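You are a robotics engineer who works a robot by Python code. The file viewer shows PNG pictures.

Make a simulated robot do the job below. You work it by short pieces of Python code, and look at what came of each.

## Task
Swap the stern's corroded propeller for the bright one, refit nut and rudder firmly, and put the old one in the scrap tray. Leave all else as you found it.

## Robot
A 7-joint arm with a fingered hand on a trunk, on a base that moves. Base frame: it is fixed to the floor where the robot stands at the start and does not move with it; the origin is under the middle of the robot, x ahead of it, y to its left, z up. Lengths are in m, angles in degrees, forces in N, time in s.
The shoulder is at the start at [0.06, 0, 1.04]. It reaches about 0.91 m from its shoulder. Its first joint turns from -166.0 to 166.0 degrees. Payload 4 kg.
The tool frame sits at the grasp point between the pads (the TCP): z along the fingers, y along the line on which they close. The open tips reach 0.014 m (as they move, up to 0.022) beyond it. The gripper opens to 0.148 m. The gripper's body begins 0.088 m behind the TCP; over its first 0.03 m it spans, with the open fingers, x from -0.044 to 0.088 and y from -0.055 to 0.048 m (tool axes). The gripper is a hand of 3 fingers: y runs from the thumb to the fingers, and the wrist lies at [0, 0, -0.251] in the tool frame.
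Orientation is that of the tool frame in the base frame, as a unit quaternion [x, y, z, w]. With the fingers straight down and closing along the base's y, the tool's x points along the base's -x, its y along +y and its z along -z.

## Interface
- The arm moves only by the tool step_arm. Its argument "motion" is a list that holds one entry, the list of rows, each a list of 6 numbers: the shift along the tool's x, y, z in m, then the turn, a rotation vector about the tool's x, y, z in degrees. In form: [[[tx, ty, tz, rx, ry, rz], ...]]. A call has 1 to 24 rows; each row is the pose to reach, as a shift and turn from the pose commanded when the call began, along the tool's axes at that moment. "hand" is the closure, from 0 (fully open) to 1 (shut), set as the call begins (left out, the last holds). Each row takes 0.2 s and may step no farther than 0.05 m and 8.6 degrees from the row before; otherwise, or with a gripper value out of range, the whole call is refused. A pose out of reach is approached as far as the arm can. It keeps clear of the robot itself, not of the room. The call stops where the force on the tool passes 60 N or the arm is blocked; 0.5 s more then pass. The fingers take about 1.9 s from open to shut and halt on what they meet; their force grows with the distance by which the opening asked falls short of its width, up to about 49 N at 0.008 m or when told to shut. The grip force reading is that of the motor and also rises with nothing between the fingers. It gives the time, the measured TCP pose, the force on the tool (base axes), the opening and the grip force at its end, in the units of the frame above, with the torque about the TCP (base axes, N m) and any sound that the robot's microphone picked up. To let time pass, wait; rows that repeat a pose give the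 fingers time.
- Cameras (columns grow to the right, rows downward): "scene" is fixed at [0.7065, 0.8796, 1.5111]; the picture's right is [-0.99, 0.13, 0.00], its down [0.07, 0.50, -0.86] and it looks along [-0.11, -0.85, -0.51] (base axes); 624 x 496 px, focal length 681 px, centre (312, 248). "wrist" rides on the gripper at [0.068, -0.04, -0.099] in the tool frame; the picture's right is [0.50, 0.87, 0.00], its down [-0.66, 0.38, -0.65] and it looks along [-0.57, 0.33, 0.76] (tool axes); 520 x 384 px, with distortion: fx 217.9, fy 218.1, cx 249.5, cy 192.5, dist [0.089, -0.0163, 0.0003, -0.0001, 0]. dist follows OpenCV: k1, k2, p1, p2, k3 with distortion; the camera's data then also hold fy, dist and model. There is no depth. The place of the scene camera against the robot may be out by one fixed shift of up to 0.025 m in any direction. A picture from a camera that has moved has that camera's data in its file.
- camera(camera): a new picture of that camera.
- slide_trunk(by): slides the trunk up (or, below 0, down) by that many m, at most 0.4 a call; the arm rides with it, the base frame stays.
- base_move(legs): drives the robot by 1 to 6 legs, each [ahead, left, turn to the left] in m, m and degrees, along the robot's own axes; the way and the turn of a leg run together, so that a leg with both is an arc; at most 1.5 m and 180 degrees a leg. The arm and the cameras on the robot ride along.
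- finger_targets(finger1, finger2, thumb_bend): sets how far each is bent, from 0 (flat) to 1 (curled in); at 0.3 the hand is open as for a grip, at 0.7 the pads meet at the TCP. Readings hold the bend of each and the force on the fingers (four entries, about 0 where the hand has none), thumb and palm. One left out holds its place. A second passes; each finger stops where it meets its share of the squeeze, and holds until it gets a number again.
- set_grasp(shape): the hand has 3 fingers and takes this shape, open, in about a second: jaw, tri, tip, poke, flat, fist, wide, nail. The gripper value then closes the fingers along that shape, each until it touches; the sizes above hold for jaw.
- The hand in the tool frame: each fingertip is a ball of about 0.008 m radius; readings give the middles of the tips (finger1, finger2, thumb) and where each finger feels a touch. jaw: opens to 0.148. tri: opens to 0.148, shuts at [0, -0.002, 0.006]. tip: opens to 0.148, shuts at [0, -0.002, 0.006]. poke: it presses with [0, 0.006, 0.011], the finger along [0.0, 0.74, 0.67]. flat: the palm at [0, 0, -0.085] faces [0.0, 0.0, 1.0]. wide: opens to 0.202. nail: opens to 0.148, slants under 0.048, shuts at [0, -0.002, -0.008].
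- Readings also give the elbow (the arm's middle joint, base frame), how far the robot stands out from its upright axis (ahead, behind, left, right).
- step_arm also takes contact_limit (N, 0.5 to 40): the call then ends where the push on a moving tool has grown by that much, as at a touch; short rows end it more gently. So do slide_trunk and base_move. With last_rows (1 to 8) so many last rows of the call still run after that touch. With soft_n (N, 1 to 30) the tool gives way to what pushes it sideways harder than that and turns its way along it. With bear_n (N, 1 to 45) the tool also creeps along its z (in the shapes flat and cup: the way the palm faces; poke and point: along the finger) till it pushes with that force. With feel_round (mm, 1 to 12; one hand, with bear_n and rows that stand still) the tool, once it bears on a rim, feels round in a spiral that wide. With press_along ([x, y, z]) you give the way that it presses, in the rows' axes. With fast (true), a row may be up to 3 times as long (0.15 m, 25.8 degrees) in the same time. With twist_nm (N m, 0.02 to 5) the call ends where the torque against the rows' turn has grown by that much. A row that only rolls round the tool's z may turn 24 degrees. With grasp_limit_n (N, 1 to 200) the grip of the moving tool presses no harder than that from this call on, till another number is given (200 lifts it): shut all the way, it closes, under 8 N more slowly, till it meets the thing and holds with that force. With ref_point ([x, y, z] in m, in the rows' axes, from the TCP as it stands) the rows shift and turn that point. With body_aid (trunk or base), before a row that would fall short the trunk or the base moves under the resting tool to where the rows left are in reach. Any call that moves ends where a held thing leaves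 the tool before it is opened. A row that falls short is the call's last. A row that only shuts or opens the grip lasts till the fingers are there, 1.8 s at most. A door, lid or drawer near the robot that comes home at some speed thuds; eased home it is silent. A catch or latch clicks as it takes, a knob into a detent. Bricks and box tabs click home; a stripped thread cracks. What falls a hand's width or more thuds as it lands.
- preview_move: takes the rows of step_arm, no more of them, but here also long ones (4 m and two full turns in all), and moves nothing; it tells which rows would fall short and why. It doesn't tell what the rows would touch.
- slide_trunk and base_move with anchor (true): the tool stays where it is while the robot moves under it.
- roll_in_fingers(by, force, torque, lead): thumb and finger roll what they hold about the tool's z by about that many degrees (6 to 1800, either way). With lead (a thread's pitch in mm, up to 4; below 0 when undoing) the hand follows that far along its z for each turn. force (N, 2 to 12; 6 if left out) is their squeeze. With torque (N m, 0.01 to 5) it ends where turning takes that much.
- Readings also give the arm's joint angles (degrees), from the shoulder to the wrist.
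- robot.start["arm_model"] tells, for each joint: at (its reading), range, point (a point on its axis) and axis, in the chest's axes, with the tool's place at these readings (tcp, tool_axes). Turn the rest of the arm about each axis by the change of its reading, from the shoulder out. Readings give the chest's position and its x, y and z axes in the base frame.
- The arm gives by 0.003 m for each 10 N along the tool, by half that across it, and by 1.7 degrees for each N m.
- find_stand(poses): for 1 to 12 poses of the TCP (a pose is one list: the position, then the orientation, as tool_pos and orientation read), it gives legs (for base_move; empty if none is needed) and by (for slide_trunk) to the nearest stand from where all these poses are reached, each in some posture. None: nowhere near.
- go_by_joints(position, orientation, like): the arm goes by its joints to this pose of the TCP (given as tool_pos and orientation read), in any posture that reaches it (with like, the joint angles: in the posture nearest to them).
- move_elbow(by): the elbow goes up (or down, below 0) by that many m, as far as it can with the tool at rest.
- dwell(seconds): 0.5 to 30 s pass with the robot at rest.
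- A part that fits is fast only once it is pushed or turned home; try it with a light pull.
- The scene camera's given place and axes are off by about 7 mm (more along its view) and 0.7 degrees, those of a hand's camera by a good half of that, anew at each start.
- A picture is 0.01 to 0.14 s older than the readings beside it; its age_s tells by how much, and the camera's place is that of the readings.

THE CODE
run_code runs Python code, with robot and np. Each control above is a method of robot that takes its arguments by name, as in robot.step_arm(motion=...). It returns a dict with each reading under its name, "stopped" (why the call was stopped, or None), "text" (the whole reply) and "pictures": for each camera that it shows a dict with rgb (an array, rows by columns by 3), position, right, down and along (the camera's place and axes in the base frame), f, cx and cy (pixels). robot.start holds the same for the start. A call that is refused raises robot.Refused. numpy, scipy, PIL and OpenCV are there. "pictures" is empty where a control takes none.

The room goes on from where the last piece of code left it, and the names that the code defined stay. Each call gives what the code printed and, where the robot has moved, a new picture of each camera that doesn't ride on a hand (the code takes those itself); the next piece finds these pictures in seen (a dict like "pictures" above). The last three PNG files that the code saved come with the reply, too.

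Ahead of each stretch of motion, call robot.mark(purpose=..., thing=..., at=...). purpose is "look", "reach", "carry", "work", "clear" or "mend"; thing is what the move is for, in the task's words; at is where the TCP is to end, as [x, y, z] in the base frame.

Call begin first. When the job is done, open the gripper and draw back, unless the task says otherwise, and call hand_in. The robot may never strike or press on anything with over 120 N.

Request:
begin()

```text
The code runs in /workdir/runs/start0.
time_s: 0.0
tool_pos: [0.3659, 0.1085, 1.053]
orientation: [0.0, 1.0, 0.0, 0.0]
ft_force: [-0.8, 0.3, -0.8]
moment: [0.01, 0.0, 0.01]
gripper_width: 0.1479
grip_force: 0.1
shape: jaw
bend: [0.3, 0.3, 0.3]
finger forces: [0.0, 0.1, 0.0, 0.0, 0.1, 0.0]
fingertips: [[0.071, 0.0406, 0.006], [-0.0715, 0.0414, 0.0062], [-0.0002, -0.0823, 0.0065]]
joint angles: [-10.5, -4.9, 8.4, 114.6, 0.8, 70.3, -71.5]
elbow: [0.0653, 0.0063, 1.3767]
trunk travel left (down, up): [-0.475, 0.115]
robot x, y, heading: [0.0008, -0.0026, 0.1]
stands out: [0.449, 0.285, 0.316, 0.261]
chest position: [-0.0005, 0.001, 1.0403]
chest axes: [[1.0, 0.0, 0.0], [0.0, 1.0, -0.0001], [0.0, 0.0001, 1.0]]
at 0 s; pictures: scene
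```

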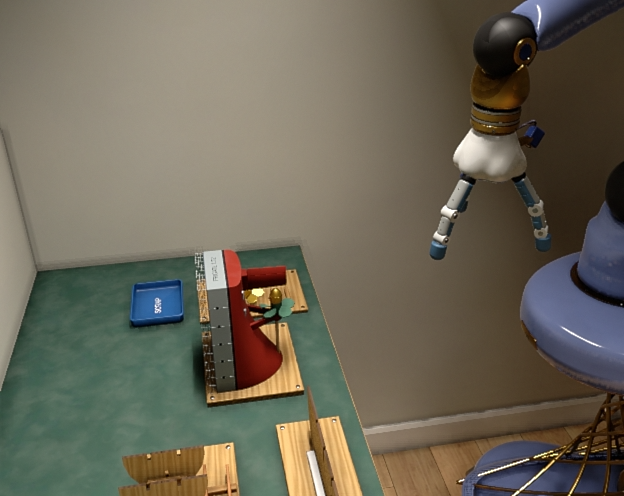

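```python
from PIL import Image
import cv2
print(robot.start.keys())
for k,v in robot.start.items():
    if k!='pictures': print(k, v)
s=robot.camera(camera='scene')
p=s['pictures']['scene']
print({k:v for k,v in p.items() if k!='rgb'})
im=Image.fromarray(p['rgb'])
im.crop((170,230,340,420)).resize((1020,1140),Image.LANCZOS).save('a.png')
w=robot.camera(camera='wrist')
pw=w['pictures']['wrist']
print({k:v for k,v in pw.items() if k!='rgb'})
Image.fromarray(pw['rgb']).resize((1040,768),Image.LANCZOS).save('b.png')
```

```text
dict_keys(['stopped', 'text', 'time_s', 'tool_pos', 'orientation', 'ft_force', 'moment', 'gripper_width', 'grip_force', 'shape', 'bend', 'finger forces', 'fingertips', 'joint angles', 'elbow', 'trunk travel left (down, up)', 'robot x, y, heading', 'stands out', 'chest position', 'chest axes', 'pictures', 'arm_model'])
stopped None
text time_s: 0.0
tool_pos: [0.3659, 0.1085, 1.053]
orientation: [0.0, 1.0, 0.0, 0.0]
ft_force: [-0.8, 0.3, -0.8]
moment: [0.01, 0.0, 0.01]
gripper_width: 0.1479
grip_force: 0.1
shape: jaw
bend: [0.3, 0.3, 0.3]
finger forces: [0.0, 0.1, 0.0, 0.0, 0.1, 0.0]
fingertips: [[0.071, 0.0406, 0.006], [-0.0715, 0.0414, 0.0062], [-0.0002, -0.0823, 0.0065]]
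joint angles: [-10.5, -4.9, 8.4, 114.6, 0.8, 70.3, -71.5]
elbow: [0.0653, 0.0063, 1.3767]
trunk travel left (down, up): [-0.475, 0.115]
robot x, y, heading: [0.0008, -0.0026, 0.1]
stands out: [0.449, 0.285, 0.316, 0.261]
chest position: [-0.0005, 0.001, 1.0403]
chest axes: [[1.0, 0.0, 0.0], [0.0, 1.0, -0.0001], [0.0, 0.0001, 1.0]]
time_s 0.0
tool_pos [0.3659, 0.1085, 1.053]
orientation [0.0, 1.0, 0.0, 0.0]
ft_force [-0.8, 0.3, -0.8]
moment [0.01, 0.0, 0.01]
gripper_width 0.1479
grip_force 0.1
shape jaw
bend [0.3, 0.3, 0.3]
finger forces [0.0, 0.1, 0.0, 0.0, 0.1, 0.0]
fingertips [[0.071, 0.0406, 0.006], [-0.0715, 0.0414, 0.0062], [-0.0002, -0.0823, 0.0065]]
joint angles [-10.5, -4.9, 8.4, 114.6, 0.8, 70.3, -71.5]
elbow [0.0653, 0.0063, 1.3767]
trunk travel left (down, up) [-0.475, 0.115]
robot x, y, heading [0.0008, -0.0026, 0.1]
stands out [0.449, 0.285, 0.316, 0.261]
chest position [-0.0005, 0.001, 1.0403]
chest axes [[1.0, 0.0, 0.0], [0.0, 1.0, -0.0001], [0.0, 0.0001, 1.0]]
arm_model {'at': [-10.46, -4.92, 8.35, 114.61, 0.76, 70.26, -71.47], 'range': [[-164.0, 164.0], [-84.0, 118.0], [-147.0, 147.0], [2.0, 147.0], [-164.0, 164.0], [-115.0, 115.0], [-172.0, 172.0]], 'point': [[0.06, -0.0001, -0.1617], [0.06, -0.0001, 0.0002], [0.0515, -0.0017, 0.1008], [0.0661, 0.0064, 0.3387], [0.17, 0.0417, 0.338], [0.3662, 0.1075, 0.2638], [0.3662, 0.1075, 0.1938]], 'axis': [[0.0, 0.0001, -1.0], [-0.1816, 0.9834, 0.0001], [-0.0843, -0.0157, 0.9963], [-0.322, 0.9467, -0.0124], [0.8924, 0.2991, -0.3379], [-0.3178, 0.9482, 0.0001], [-0.0001, 0.0001, -1.0]], 'slides': [False, False, False, False, False, False, False], 'tcp': [0.3662, 0.1075, 0.0131], 'tool_axes': [[-1.0, 0.0001, 0.0001], [0.0001, 1.0, 0.0001], [-0.0001, 0.0001, -1.0]]}
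{'position': array([0.7065, 0.8796, 1.5111]), 'right': array([-0.9916,  0.1291,  0.    ]), 'down': array([ 0.0655,  0.5027, -0.862 ]), 'along': array([-0.1113, -0.8547, -0.507 ]), 'f': 681.4, 'cx': 312.0, 'cy': 248.0, 'age_s': 0.025}
{'position': array([0.2978, 0.0682, 1.1534]), 'right': array([-5.005e-01,  8.658e-01,  2.000e-04]), 'down': array([0.6559, 0.3789, 0.6528]), 'along': array([ 0.5651,  0.327 , -0.7574]), 'f': 217.9, 'cx': 249.5, 'cy': 192.5, 'fy': 218.1, 'dist': array([ 0.089 , -0.0163,  0.0003, -0.0001,  0.    ]), 'model': 'radial', 'age_s': 0.046}
at 0 s; pictures: a.png, b.png
```

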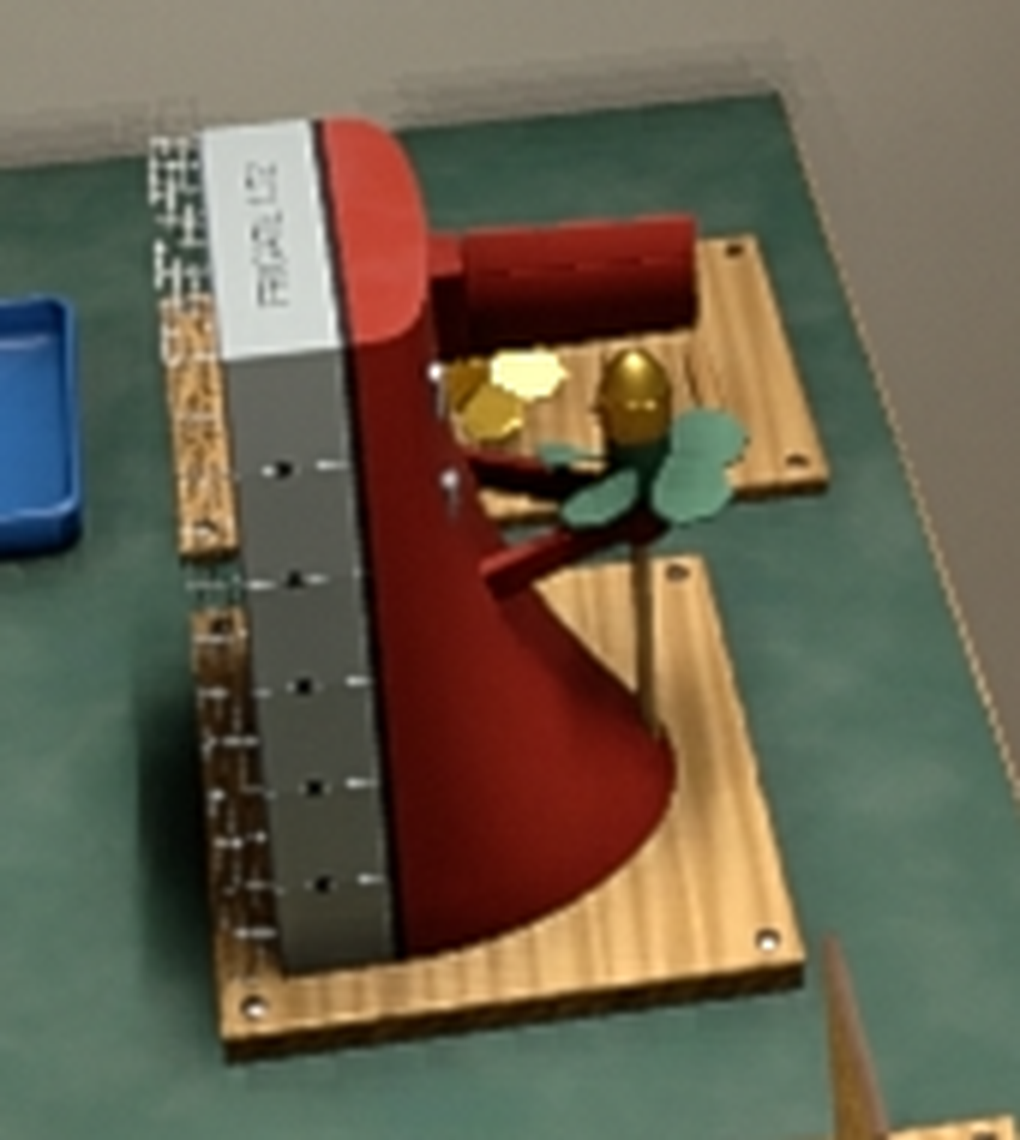

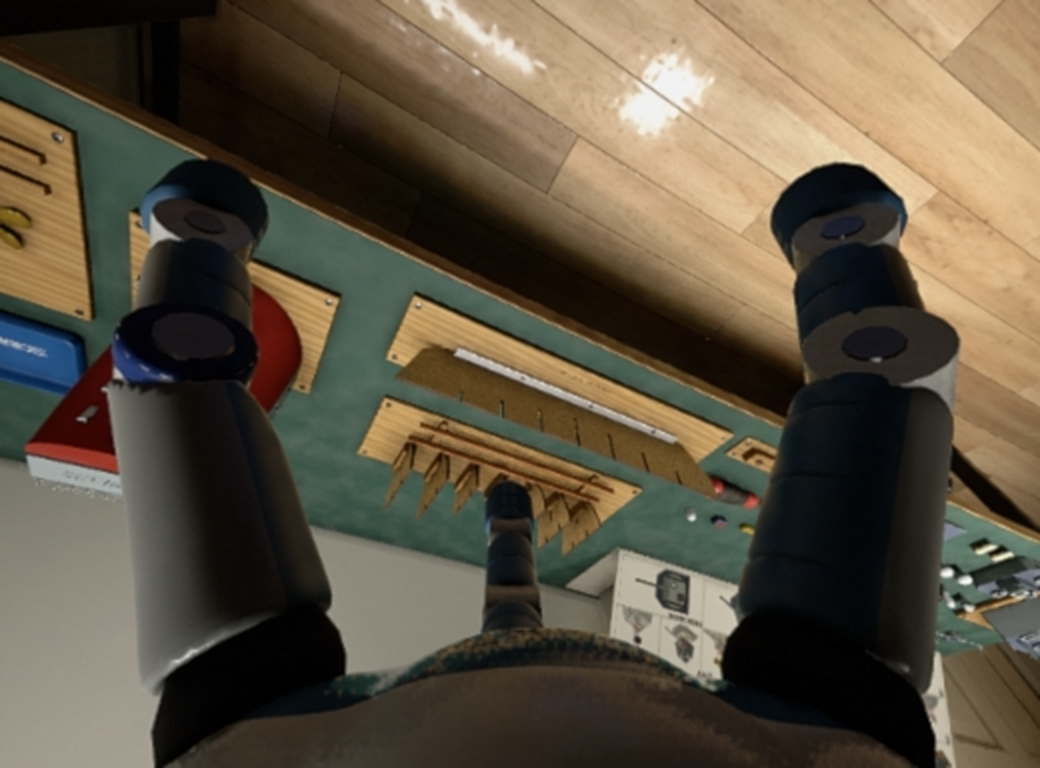

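```python
from scipy.spatial.transform import Rotation as Rot
def ray(p,u,v):
    if 'dist' in p:
        K=np.array([[p['f'],0,p['cx']],[0,p['fy'],p['cy']],[0,0,1.]])
        x,y=cv2.undistortPointsIter(np.array([[[u,v]]],float),K,np.array(p['dist'],float),None,None,(cv2.TERM_CRITERIA_COUNT|cv2.TERM_CRITERIA_EPS,100,1e-9))[0,0]
    else:
        x=(u-p['cx'])/p['f']; y=(v-p['cy'])/p['f']
    d=np.array(p['along'])+x*np.array(p['right'])+y*np.array(p['down'])
    return np.array(p['position'],float), d/np.linalg.norm(d)
def proj(p,P):
    P=np.atleast_2d(P)-np.array(p['position'])
    z=P@p['along']; x=P@p['right']/z; y=P@p['down']/z
    if 'dist' in p:
        k1,k2,p1,p2,k3=p['dist']; r2=x*x+y*y; f=1+k1*r2+k2*r2**2+k3*r2**3
        xd=x*f+2*p1*x*y+p2*(r2+2*x*x); yd=y*f+p1*(r2+2*y*y)+2*p2*x*y
        return np.c_[xd*p['f']+p['cx'],yd*p['fy']+p['cy']]
    return np.c_[x*p['f']+p['cx'],y*p['f']+p['cy']]
def tri(*obs):
    A=np.zeros((3,3));b=np.zeros(3);rs=[]
    for p,u,v in obs:
        o,d=ray(p,u,v);M=np.eye(3)-np.outer(d,d);A+=M;b+=M@o;rs.append((o,M))
    X=np.linalg.solve(A,b)
    return X.round(4),[round(float(np.linalg.norm(M@(X-o))),4) for o,M in rs]
def onz(p,u,v,z):
    o,d=ray(p,u,v);return (o+d*(z-o[2])/d[2]).round(4)
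def crop(p,box,s,name,grid=None,gam=1.0):
    a=(255*(p['rgb']/255.)**gam).astype(np.uint8)
    im=Image.fromarray(a).crop(box).resize((int((box[2]-box[0])*s),int((box[3]-box[1])*s)),Image.BICUBIC)
    if grid:
        from PIL import ImageDraw
        d=ImageDraw.Draw(im)
        for u in range(-(-box[0]//grid)*grid,box[2],grid):
            X=(u+.5-box[0])*s; d.line([X,0,X,8],fill='yellow'); d.text((X+2,8),str(u),fill='yellow')
            for v in range(-(-box[1]//grid)*grid,box[3],grid):
                Y=(v+.5-box[1])*s; d.ellipse([X-1,Y-1,X+1,Y+1],fill='cyan')
        for v in range(-(-box[1]//grid)*grid,box[3],grid):
            Y=(v+.5-box[1])*s; d.line([0,Y,8,Y],fill='yellow'); d.text((10,Y-5),str(v),fill='yellow')
    im.save(name); return im
S0=p;W0=pw
crop(S0,(220,240,320,350),10,'a.png',10,0.8)
crop(W0,(0,30,220,260),5,'b.png',10,0.8)
crop(S0,(100,230,400,496),4,'c.png',20,0.8)
```

```text
at 0 s; pictures: a.png, b.png, c.png
```

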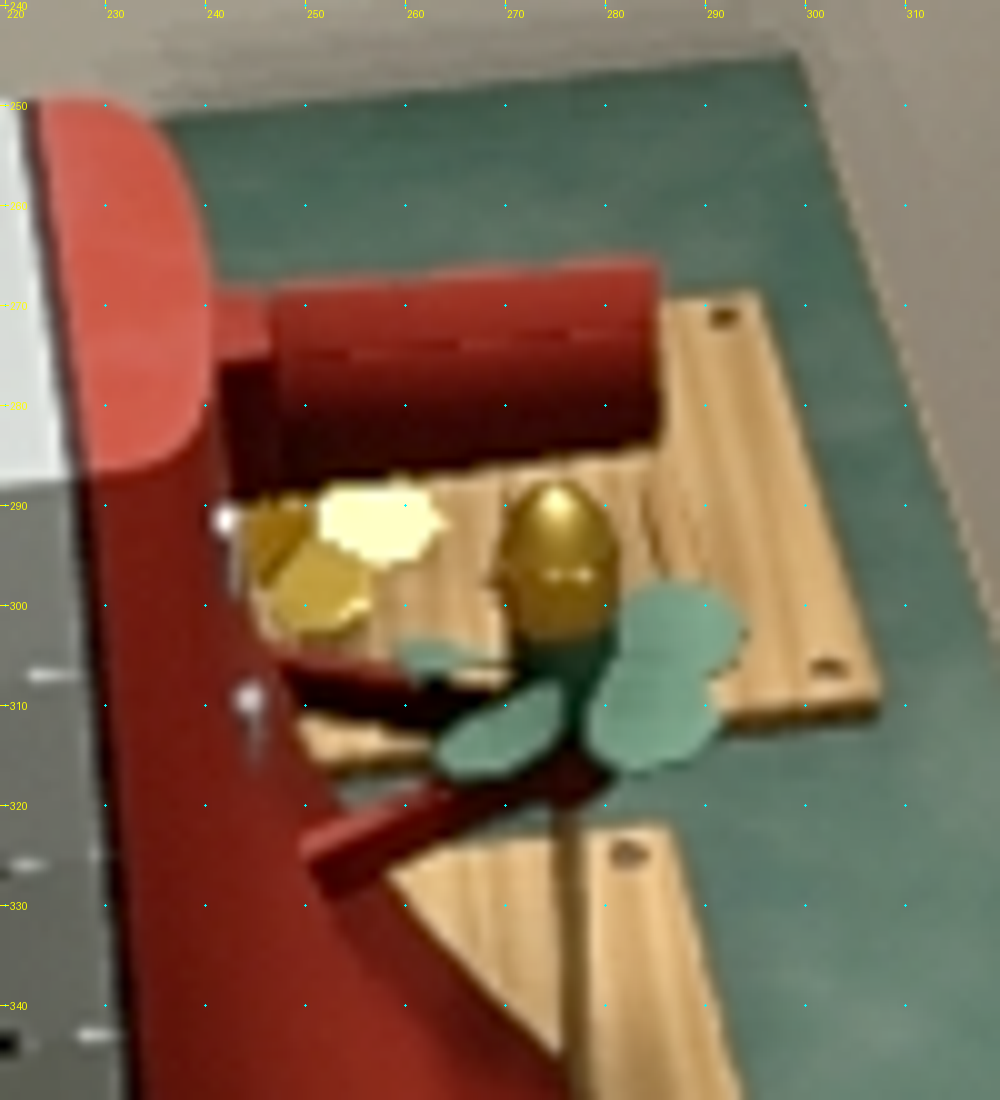

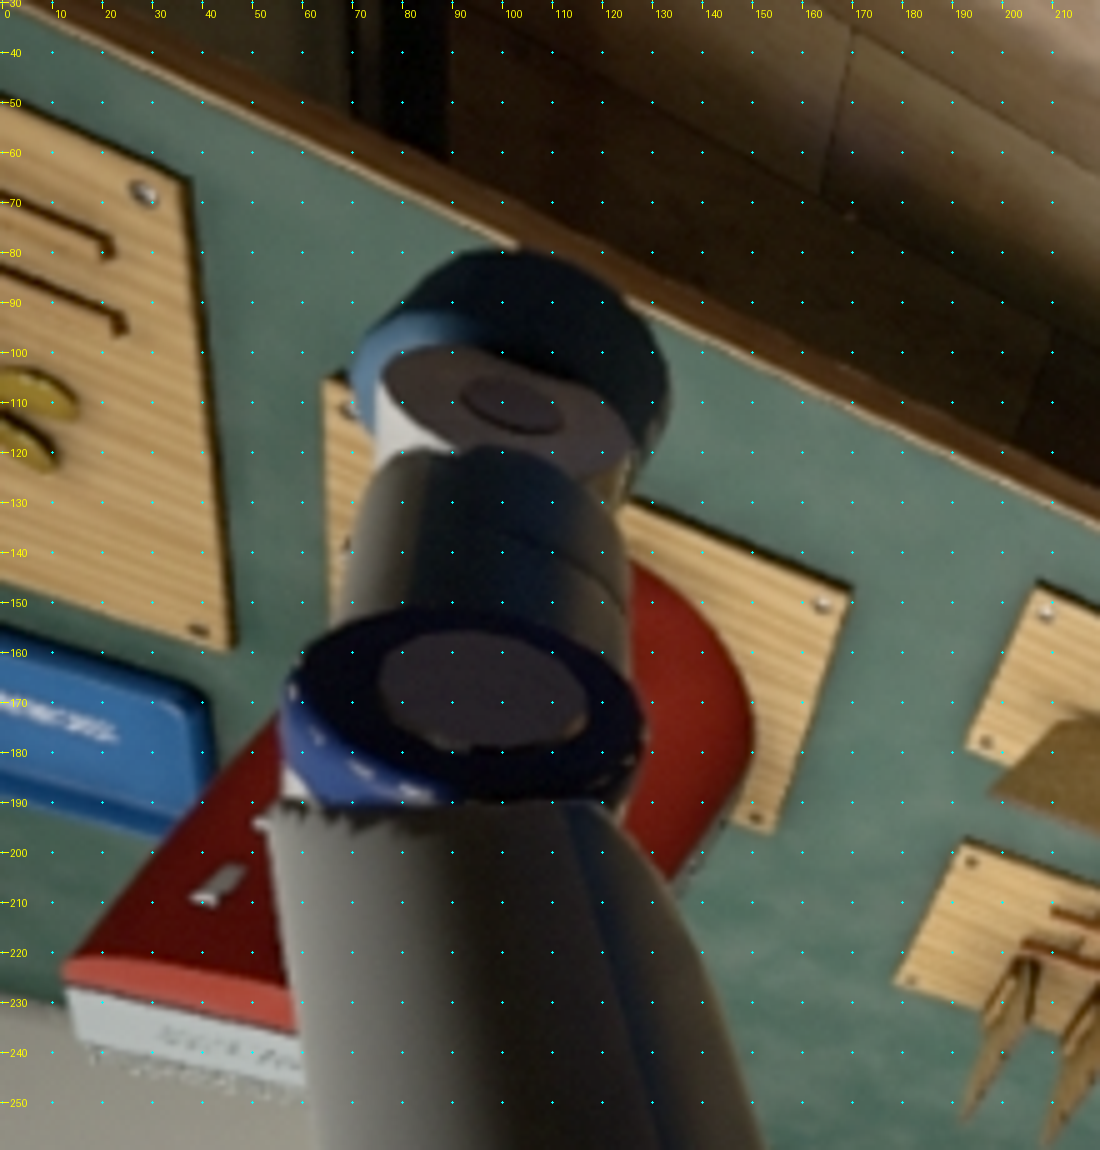

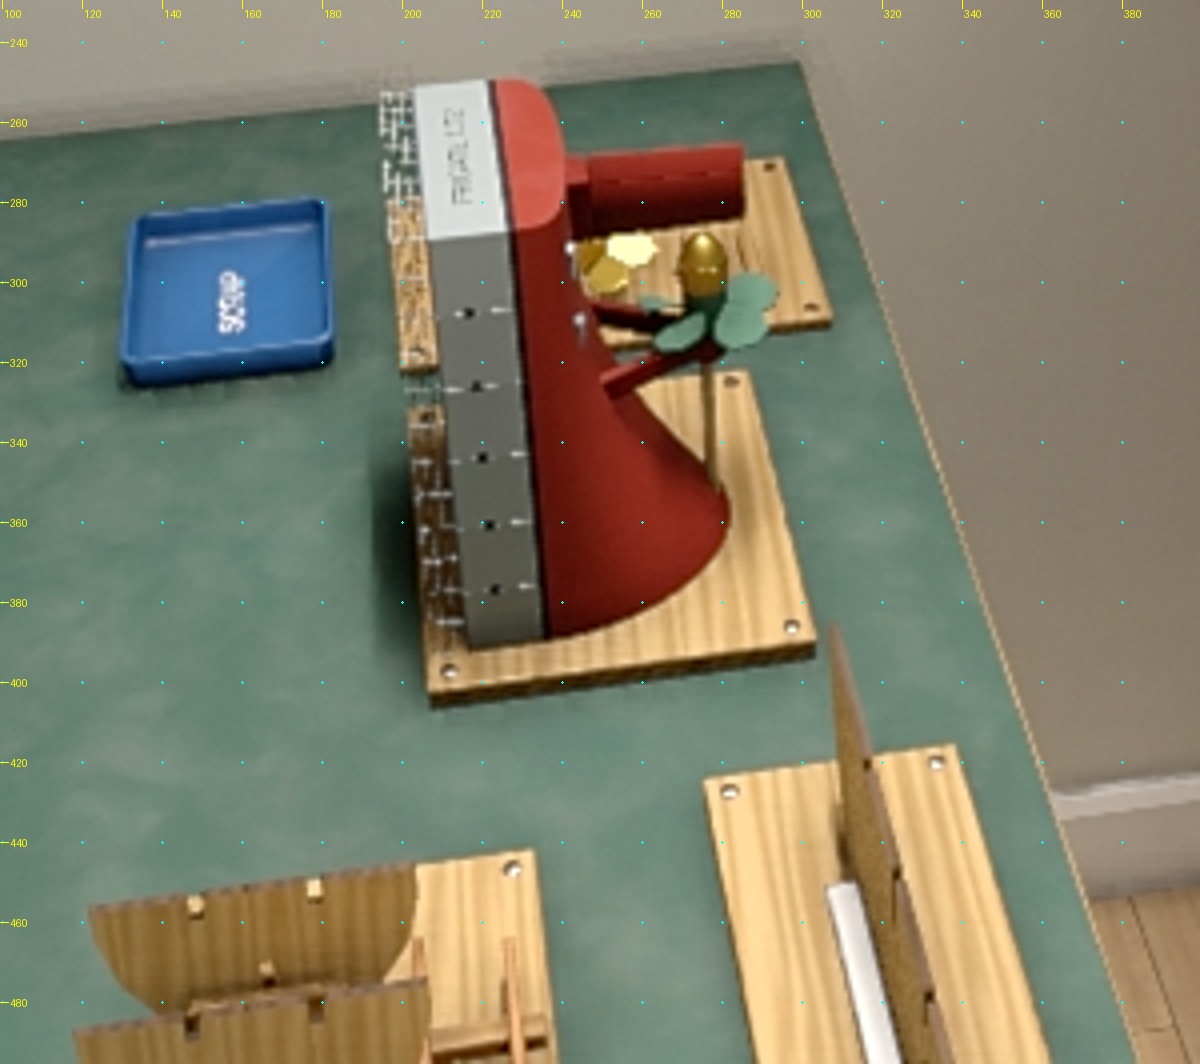

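```python
pairs={'stern NL':((297.3,385.8),(164,150.5)),'stern FL':((211.8,396.8),(150.7,193)),'stern NR':((282,325),(69.5,111.5)),
'parts NL':((302.3,306),(28.3,68.3)),'parts FL':((203.5,318),(39.3,155.5)),'keel a':((333.5,419.8),(208.6,152)),'keel b':((281.8,427),(196.8,178)),'fr':((227.5,446.3),(193.8,202))}
for k,(a,b) in pairs.items(): print(k,tri((S0,*a),(W0,*b)))
```

```text
stern NL (array([0.6127, 0.0243, 0.7301]), [0.0099, 0.0099])
stern FL (array([0.7556, 0.0296, 0.7265]), [0.0098, 0.0098])
stern NR (array([ 0.6232, -0.1503,  0.7253]), [0.0105, 0.0105])
parts NL (array([ 0.5775, -0.21  ,  0.7227]), [0.0108, 0.0108])
parts FL (array([ 0.7729, -0.2041,  0.7166]), [0.0097, 0.0097])
keel a (array([0.5647, 0.1096, 0.7321]), [0.0091, 0.0091])
keel b (array([0.6471, 0.1133, 0.7301]), [0.0091, 0.0091])
fr (array([0.7325, 0.1368, 0.7242]), [0.0089, 0.0089])
at 0 s; pictures: none, as the robot has not moved
```

```python
def pose(r): return np.array(r['tool_pos']),Rot.from_quat(r['orientation']).as_matrix()
P,R=pose(robot.start)
tips=P+np.array(robot.start['fingertips'])@R.T
print(tips,proj(S0,tips)); print(proj(S0,P+R@np.array([0,0,-.251])),proj(S0,W0['position']))
crop(S0,(410,0,600,280),4,'a.png',20,0.7)
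crop(S0,(420,190,570,270),7,'b.png',10,0.7)
print(proj(W0,tips))
```

```text
[[0.2949 0.1491 1.047 ]
 [0.4374 0.1499 1.0468]
 [0.3661 0.0262 1.0465]] [[548.17305649 252.41894611]
 [444.3175589  260.09497035]
 [466.48896706 213.47258385]]
[[514.38052237  51.37072562]] [[534.49359521 154.4735778 ]]
[[404.30486929 104.28364848]
 [250.4931967  254.90626317]
 [ 97.35391611 104.28527239]]
at 0 s; pictures: a.png, b.png
```

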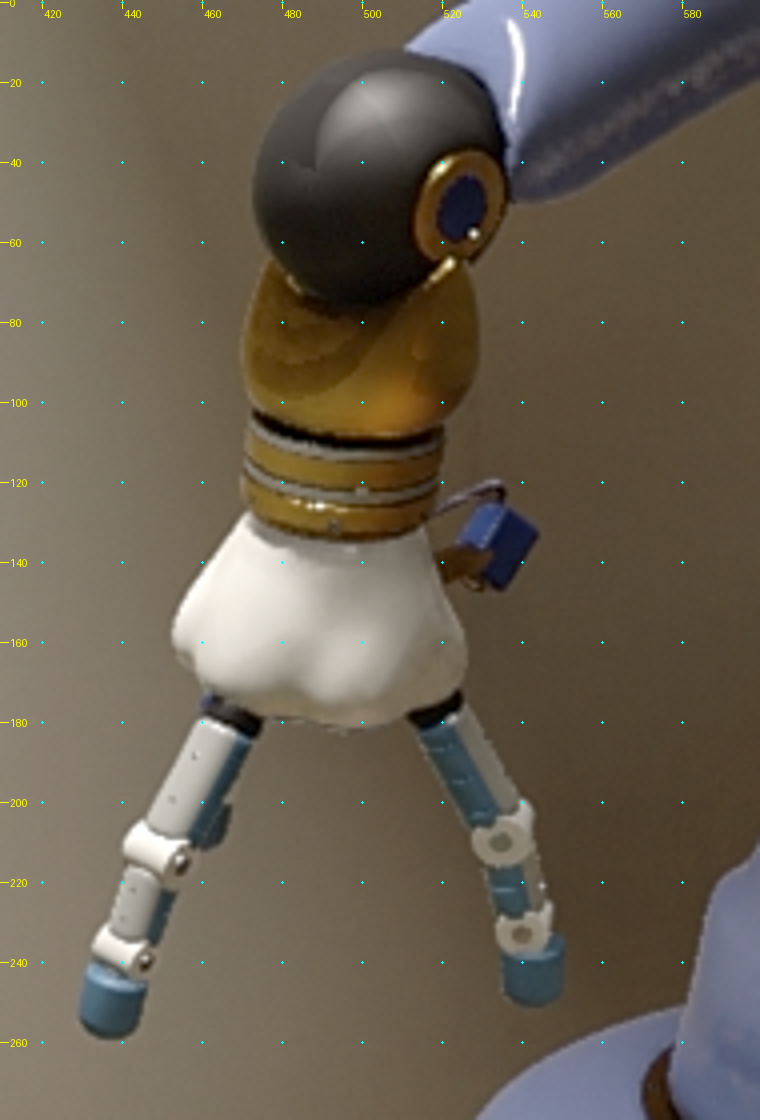

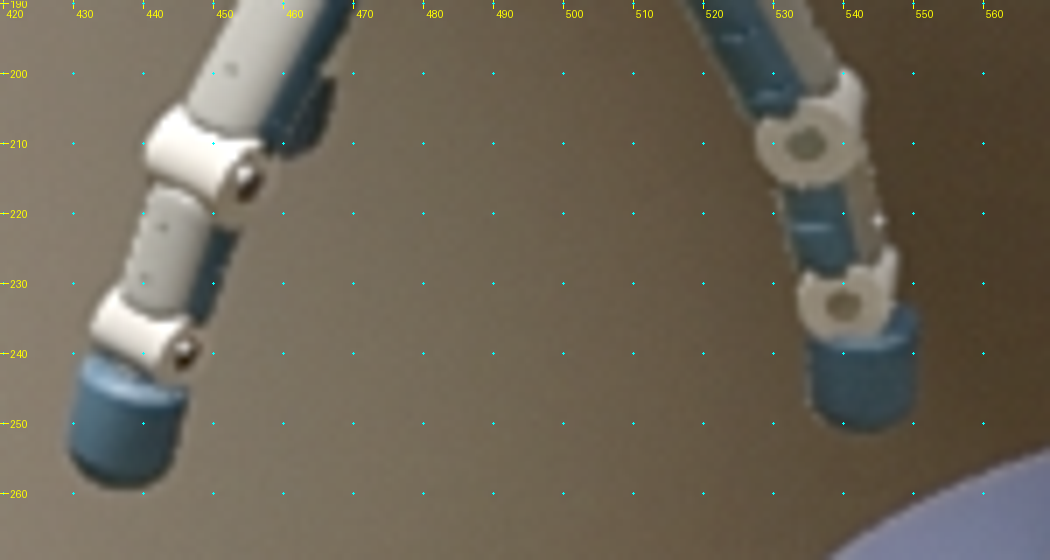

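```python
from scipy.optimize import least_squares
def adj(p,x):
    q=dict(p);Rr=Rot.from_rotvec(x[3:6]).as_matrix()
    q['position']=np.array(p['position'])+x[:3]
    for k in('right','down','along'): q[k]=Rr@np.array(p[k])
    return q
names=list(pairs)
def res(x):
    S=adj(S0,x[:6]);W=adj(W0,x[6:12]);z=x[12];r=[]
    r+=list((proj(S,tips)-np.array([[542.7,245],[437,253],[461,206.5]])).ravel()/1.0)
    for i,k in enumerate(names):
        X=np.r_[x[13+2*i:15+2*i],z]
        r+=list((proj(S,X)[0]-pairs[k][0])/.5);r+=list((proj(W,X)[0]-pairs[k][1])/.5)
    r+=list(x[:3]/.015)+list(x[3:6]/.008)+list(x[6:9]/.003)+list(x[9:12]/.005)
    return np.array(r)
x0=np.r_[np.zeros(12),.73,np.concatenate([tri((S0,*a),(W0,*b))[0][:2] for a,b in pairs.values()])]
f=least_squares(res,x0);print(f.x[:13].round(4),f.cost);print(dict(zip(names,f.x[13:].reshape(-1,2).round(4).tolist())))
print(res(f.x).round(1))
S1=adj(S0,f.x[:6]);W1=adj(W0,f.x[6:12]);zb=f.x[12]
def ony(p,u,v,y):
    o,d=ray(p,u,v);return (o+d*(y-o[1])/d[1]).round(4)
yc=(f.x[14]+f.x[18])/2;print(yc)
for k,uv in {'nut top':(275,287.5),'nut bot':(275.5,302),'shaft bot':(277,352),'rud tip top':(285,265.5),'rud tip bot':(285.5,284),'rud root top':(246.5,268.5),'rud root bot':(248,287.5),'transom':(240,269)}.items(): print(k,ony(S1,*uv,yc))
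print('tray',[onz(S1,*uv,zb) for uv in [(132,284),(181,279),(183,316),(130,321)]])
print('prop',onz(S1,253,295,zb+.015))
print('table',onz(S1,299.5,245,zb-.008),onz(S1,383,495,zb-.008))
```

```text
[-0.005  -0.005  -0.0157 -0.0037 -0.0035 -0.0109  0.0027 -0.0026  0.0031
 -0.0032 -0.0096  0.006   0.7351] 16.14341085194376
{'stern NL': [0.6094, 0.0272], 'stern FL': [0.7487, 0.0332], 'stern NR': [0.6175, -0.1419], 'parts NL': [0.5718, -0.1984], 'parts FL': [0.7603, -0.1892], 'keel a': [0.5632, 0.1114], 'keel b': [0.6439, 0.1152], 'fr': [0.7269, 0.1409]}
[-0.1 -0.6  0.7 -0.  -1.2  0.1 -0.2  1.  -0.5 -0.7 -0.   0.9 -0.7 -0.6
 -0.4  0.7 -0.  -0.6  0.1 -0.2  0.1  0.1  0.8 -1.9  0.5  1.5 -0.1  0.4
 -0.2 -0.4 -0.1  0.5 -0.3 -0.6  0.3 -1.1  0.9  1.9 -0.3 -0.3 -1.  -0.5
 -0.4 -1.4  0.9 -0.9  1.  -0.6 -1.9  1.2]
-0.05733216245668178
nut top [ 0.6336 -0.0573  0.8762]
nut bot [ 0.6336 -0.0573  0.8474]
shaft bot [ 0.6343 -0.0573  0.7418]
rud tip top [ 0.6161 -0.0573  0.9171]
rud tip bot [ 0.6161 -0.0573  0.8814]
rud root top [ 0.6781 -0.0573  0.917 ]
rud root bot [ 0.6776 -0.0573  0.8805]
transom [ 0.6885 -0.0573  0.917 ]
tray [array([ 0.9046, -0.3249,  0.7351]), array([ 0.8064, -0.3293,  0.7351]), array([ 0.7995, -0.1981,  0.7351]), array([ 0.8975, -0.1964,  0.7351])]
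prop [ 0.6645 -0.2271  0.7501]
table [ 0.5464 -0.4459  0.7271] [0.5181 0.2546 0.7271]
at 0 s; pictures: none, as the robot has not moved
```

```python
print('wall',onz(S1,375,455,0),onz(S1,560,433,0))
print('base',[onz(S1,*uv,z) for uv in [(466,480),(490,450)] for z in (0.2,0.3)])
q=[0,1,0,0]
print(robot.find_stand(poses=[[.645,-.057,.9]+q,[.634,-.057,.85]+q,[.665,-.227,.76]+q,[.6,-.25,.76]+q,[.85,-.26,.76]+q,[.6,-.057,1.0]+q]))
crop(S0,(340,150,624,496),3,'a.png',20,0.7)
print('leg',onz(W1,80,30,0),onz(W1,80,60,0), 'edge',onz(W1,10,36,.727),onz(W1,210,131,.727))
crop(W0,(0,0,520,384),2,'b.png',None,0.5)
```

```text
wall [ 0.3351 -0.4724  0.    ] [-0.2261 -0.477   0.    ]
base [array([ 0.187 , -0.1853,  0.2   ]), array([ 0.2267, -0.1035,  0.3   ]), array([ 0.0965, -0.267 ,  0.2   ]), array([ 0.1432, -0.1789,  0.3   ])]
{'stopped': None, 'text': 'legs: [[0.3, -0.075, 0.0]]\nby: 0.0', 'legs': [[0.3, -0.075, 0.0]], 'by': 0.0, 'pictures': {}}
leg [ 0.7682 -0.4766  0.    ] [ 0.8876 -0.4721  0.    ] edge [ 0.5389 -0.223   0.727 ] [0.521  0.0957 0.727 ]
at 0 s; pictures: scene, a.png, b.png
```

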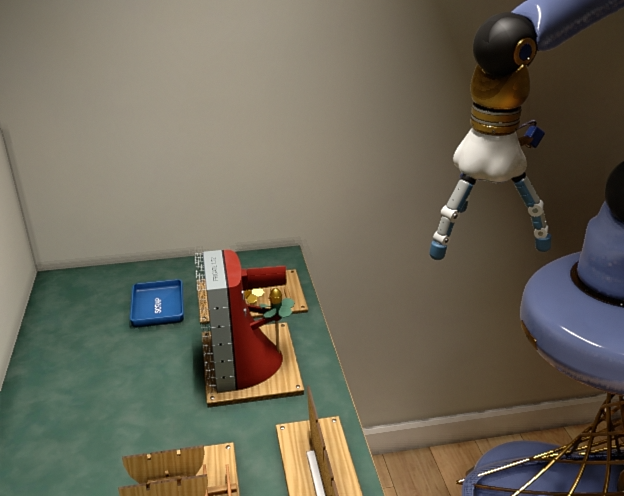

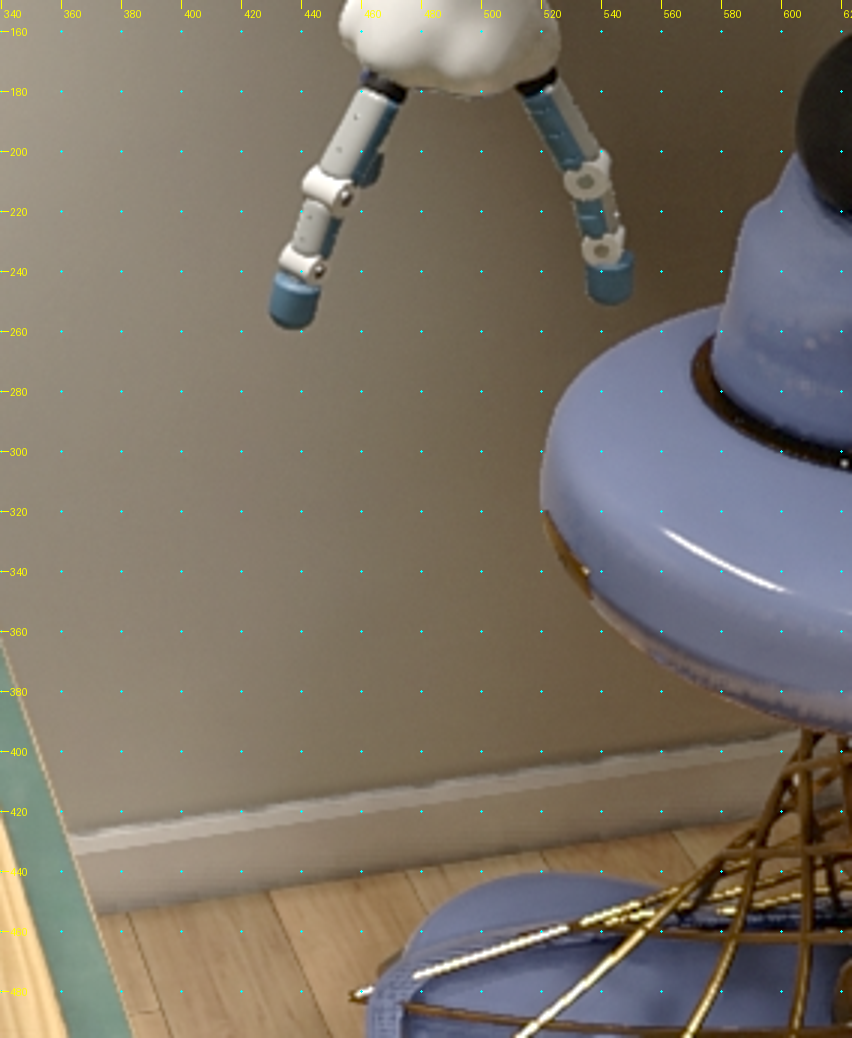

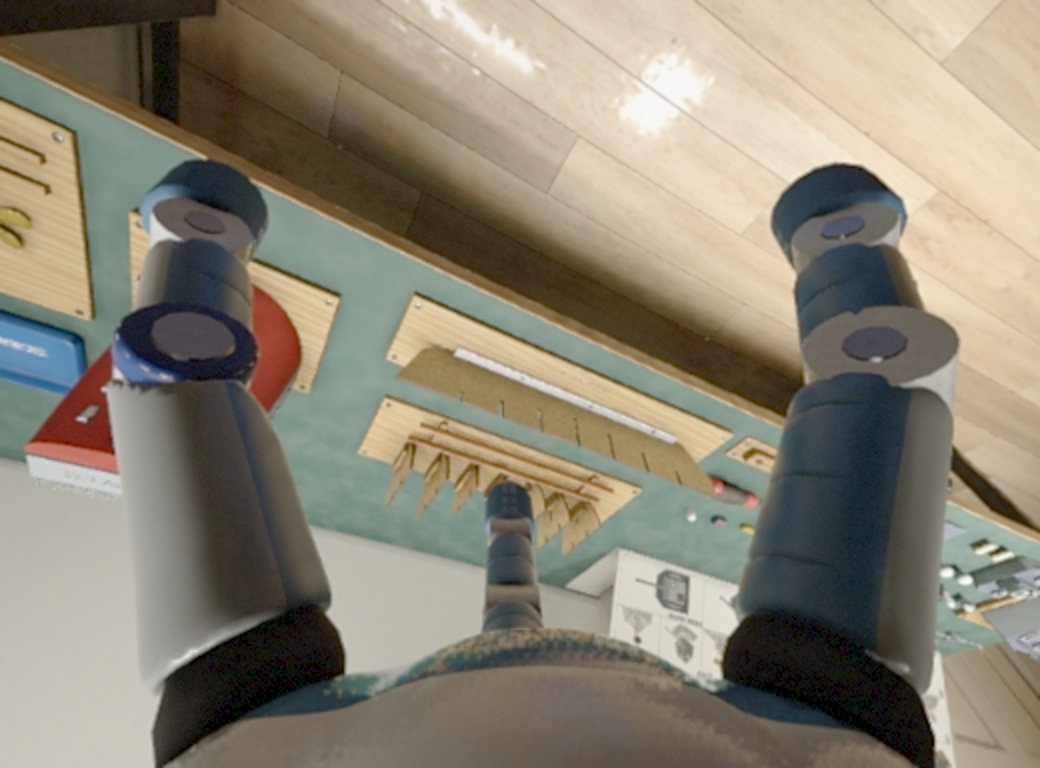

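```python
robot.mark(purpose='reach',thing='rudder',at=[0.576,-0.002,1.053])
r=robot.base_move(legs=[[0.21,-0.11,0]])
print(r['text'])
def wr():
    return robot.camera(camera='wrist')['pictures']['wrist']
def sc():
    return robot.camera(camera='scene')['pictures']['scene']
Wa=wr();Sa=sc();ra=r
crop(Wa,(0,0,520,384),2.5,'a.png',20,0.8)
```

```text
time_s: 2.2
tool_pos: [0.5753, -0.0044, 1.053]
orientation: [0.002, 1.0, 0.0, 0.0]
ft_force: [-0.2, 0.1, 0.3]
moment: [0.0, 0.04, 0.0]
gripper_width: 0.1479
grip_force: 0.1
shape: jaw
bend: [0.3, 0.3, 0.3]
finger forces: [0.0, 0.0, 0.1, 0.1, 0.0, 0.0]
fingertips: [[0.071, 0.0406, 0.006], [-0.0715, 0.0414, 0.0062], [-0.0002, -0.0823, 0.0065]]
joint angles: [-10.5, -4.9, 8.4, 114.6, 0.8, 70.3, -71.5]
elbow: [0.276, -0.1047, 1.3799]
trunk travel left (down, up): [-0.475, 0.115]
robot x, y, heading: [0.2127, -0.1141, -0.1]
stands out: [0.449, 0.35, 0.318, 0.32]
chest position: [0.2108, -0.1119, 1.041]
chest axes: [[1.0, -0.0034, -0.0002], [0.0034, 1.0, 0.0001], [0.0002, -0.0001, 1.0]]
at 2 s; pictures: scene, a.png
```

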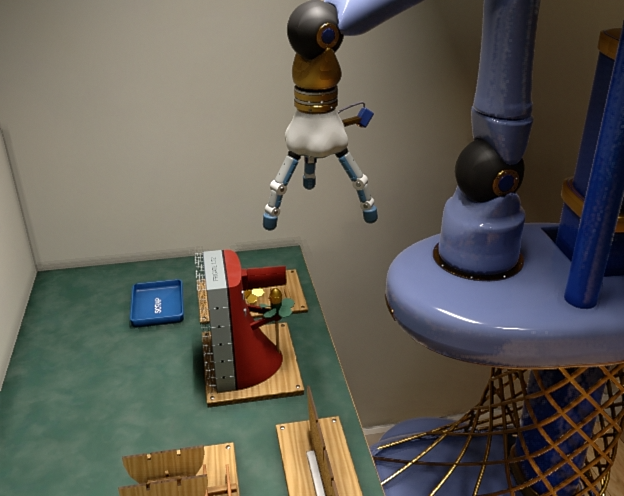

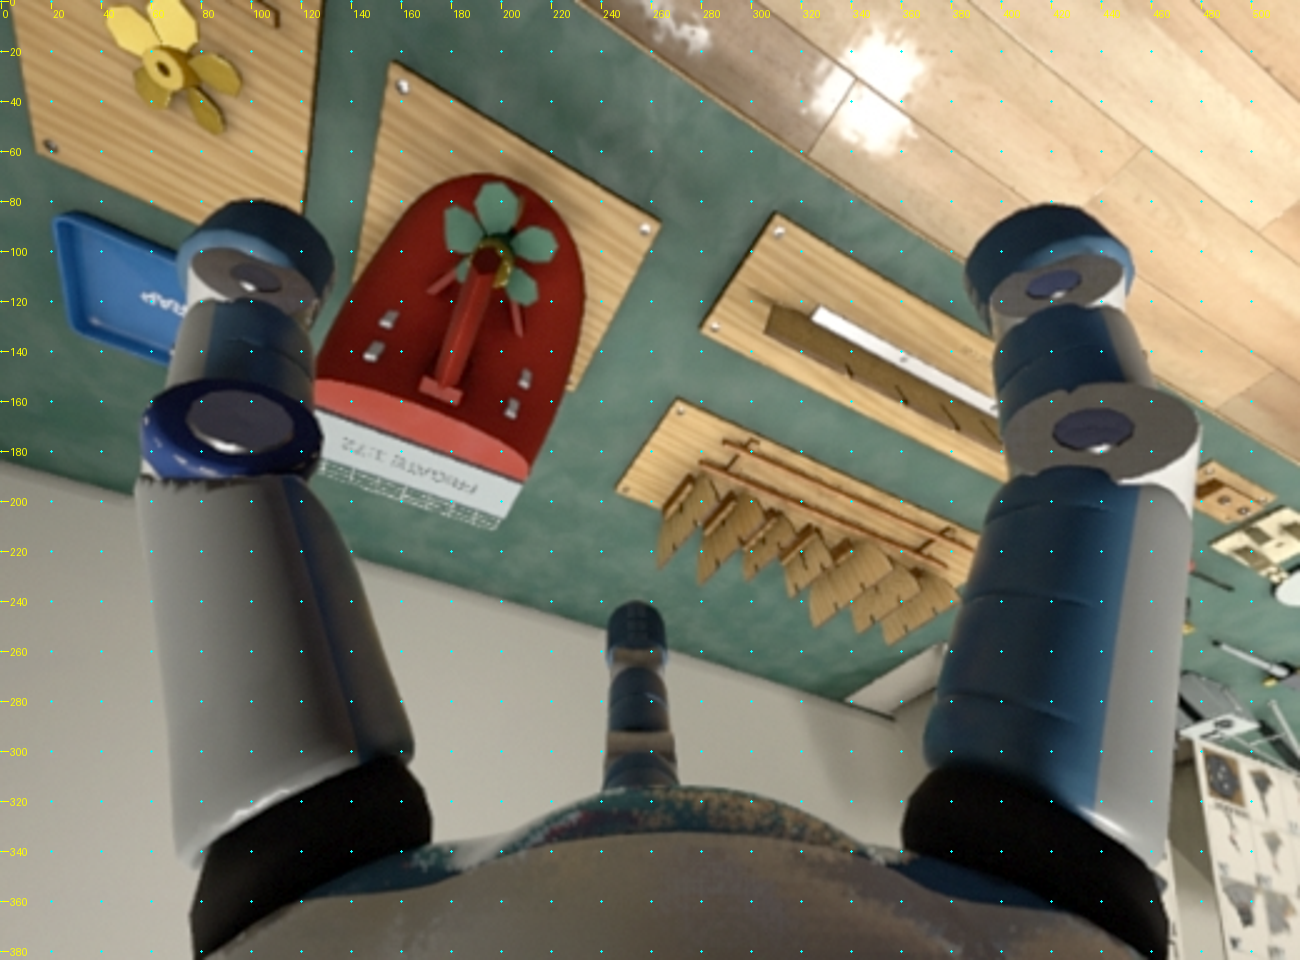

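```python
crop(Wa,(140,15,270,215),6,'a.png',10,0.7)
crop(Wa,(0,0,140,150),8,'b.png',10,0.8)
crop(Sa,(250,140,400,240),7,'c.png',10,0.7)
P,R=pose(ra);tipsa=P+np.array(ra['fingertips'])@R.T
print(proj(S1,tipsa))
```

```text
[[368.14829898 216.0228995 ]
 [267.90886492 223.2176823 ]
 [307.12903129 183.20978691]]
at 2 s; pictures: a.png, b.png, c.png
```

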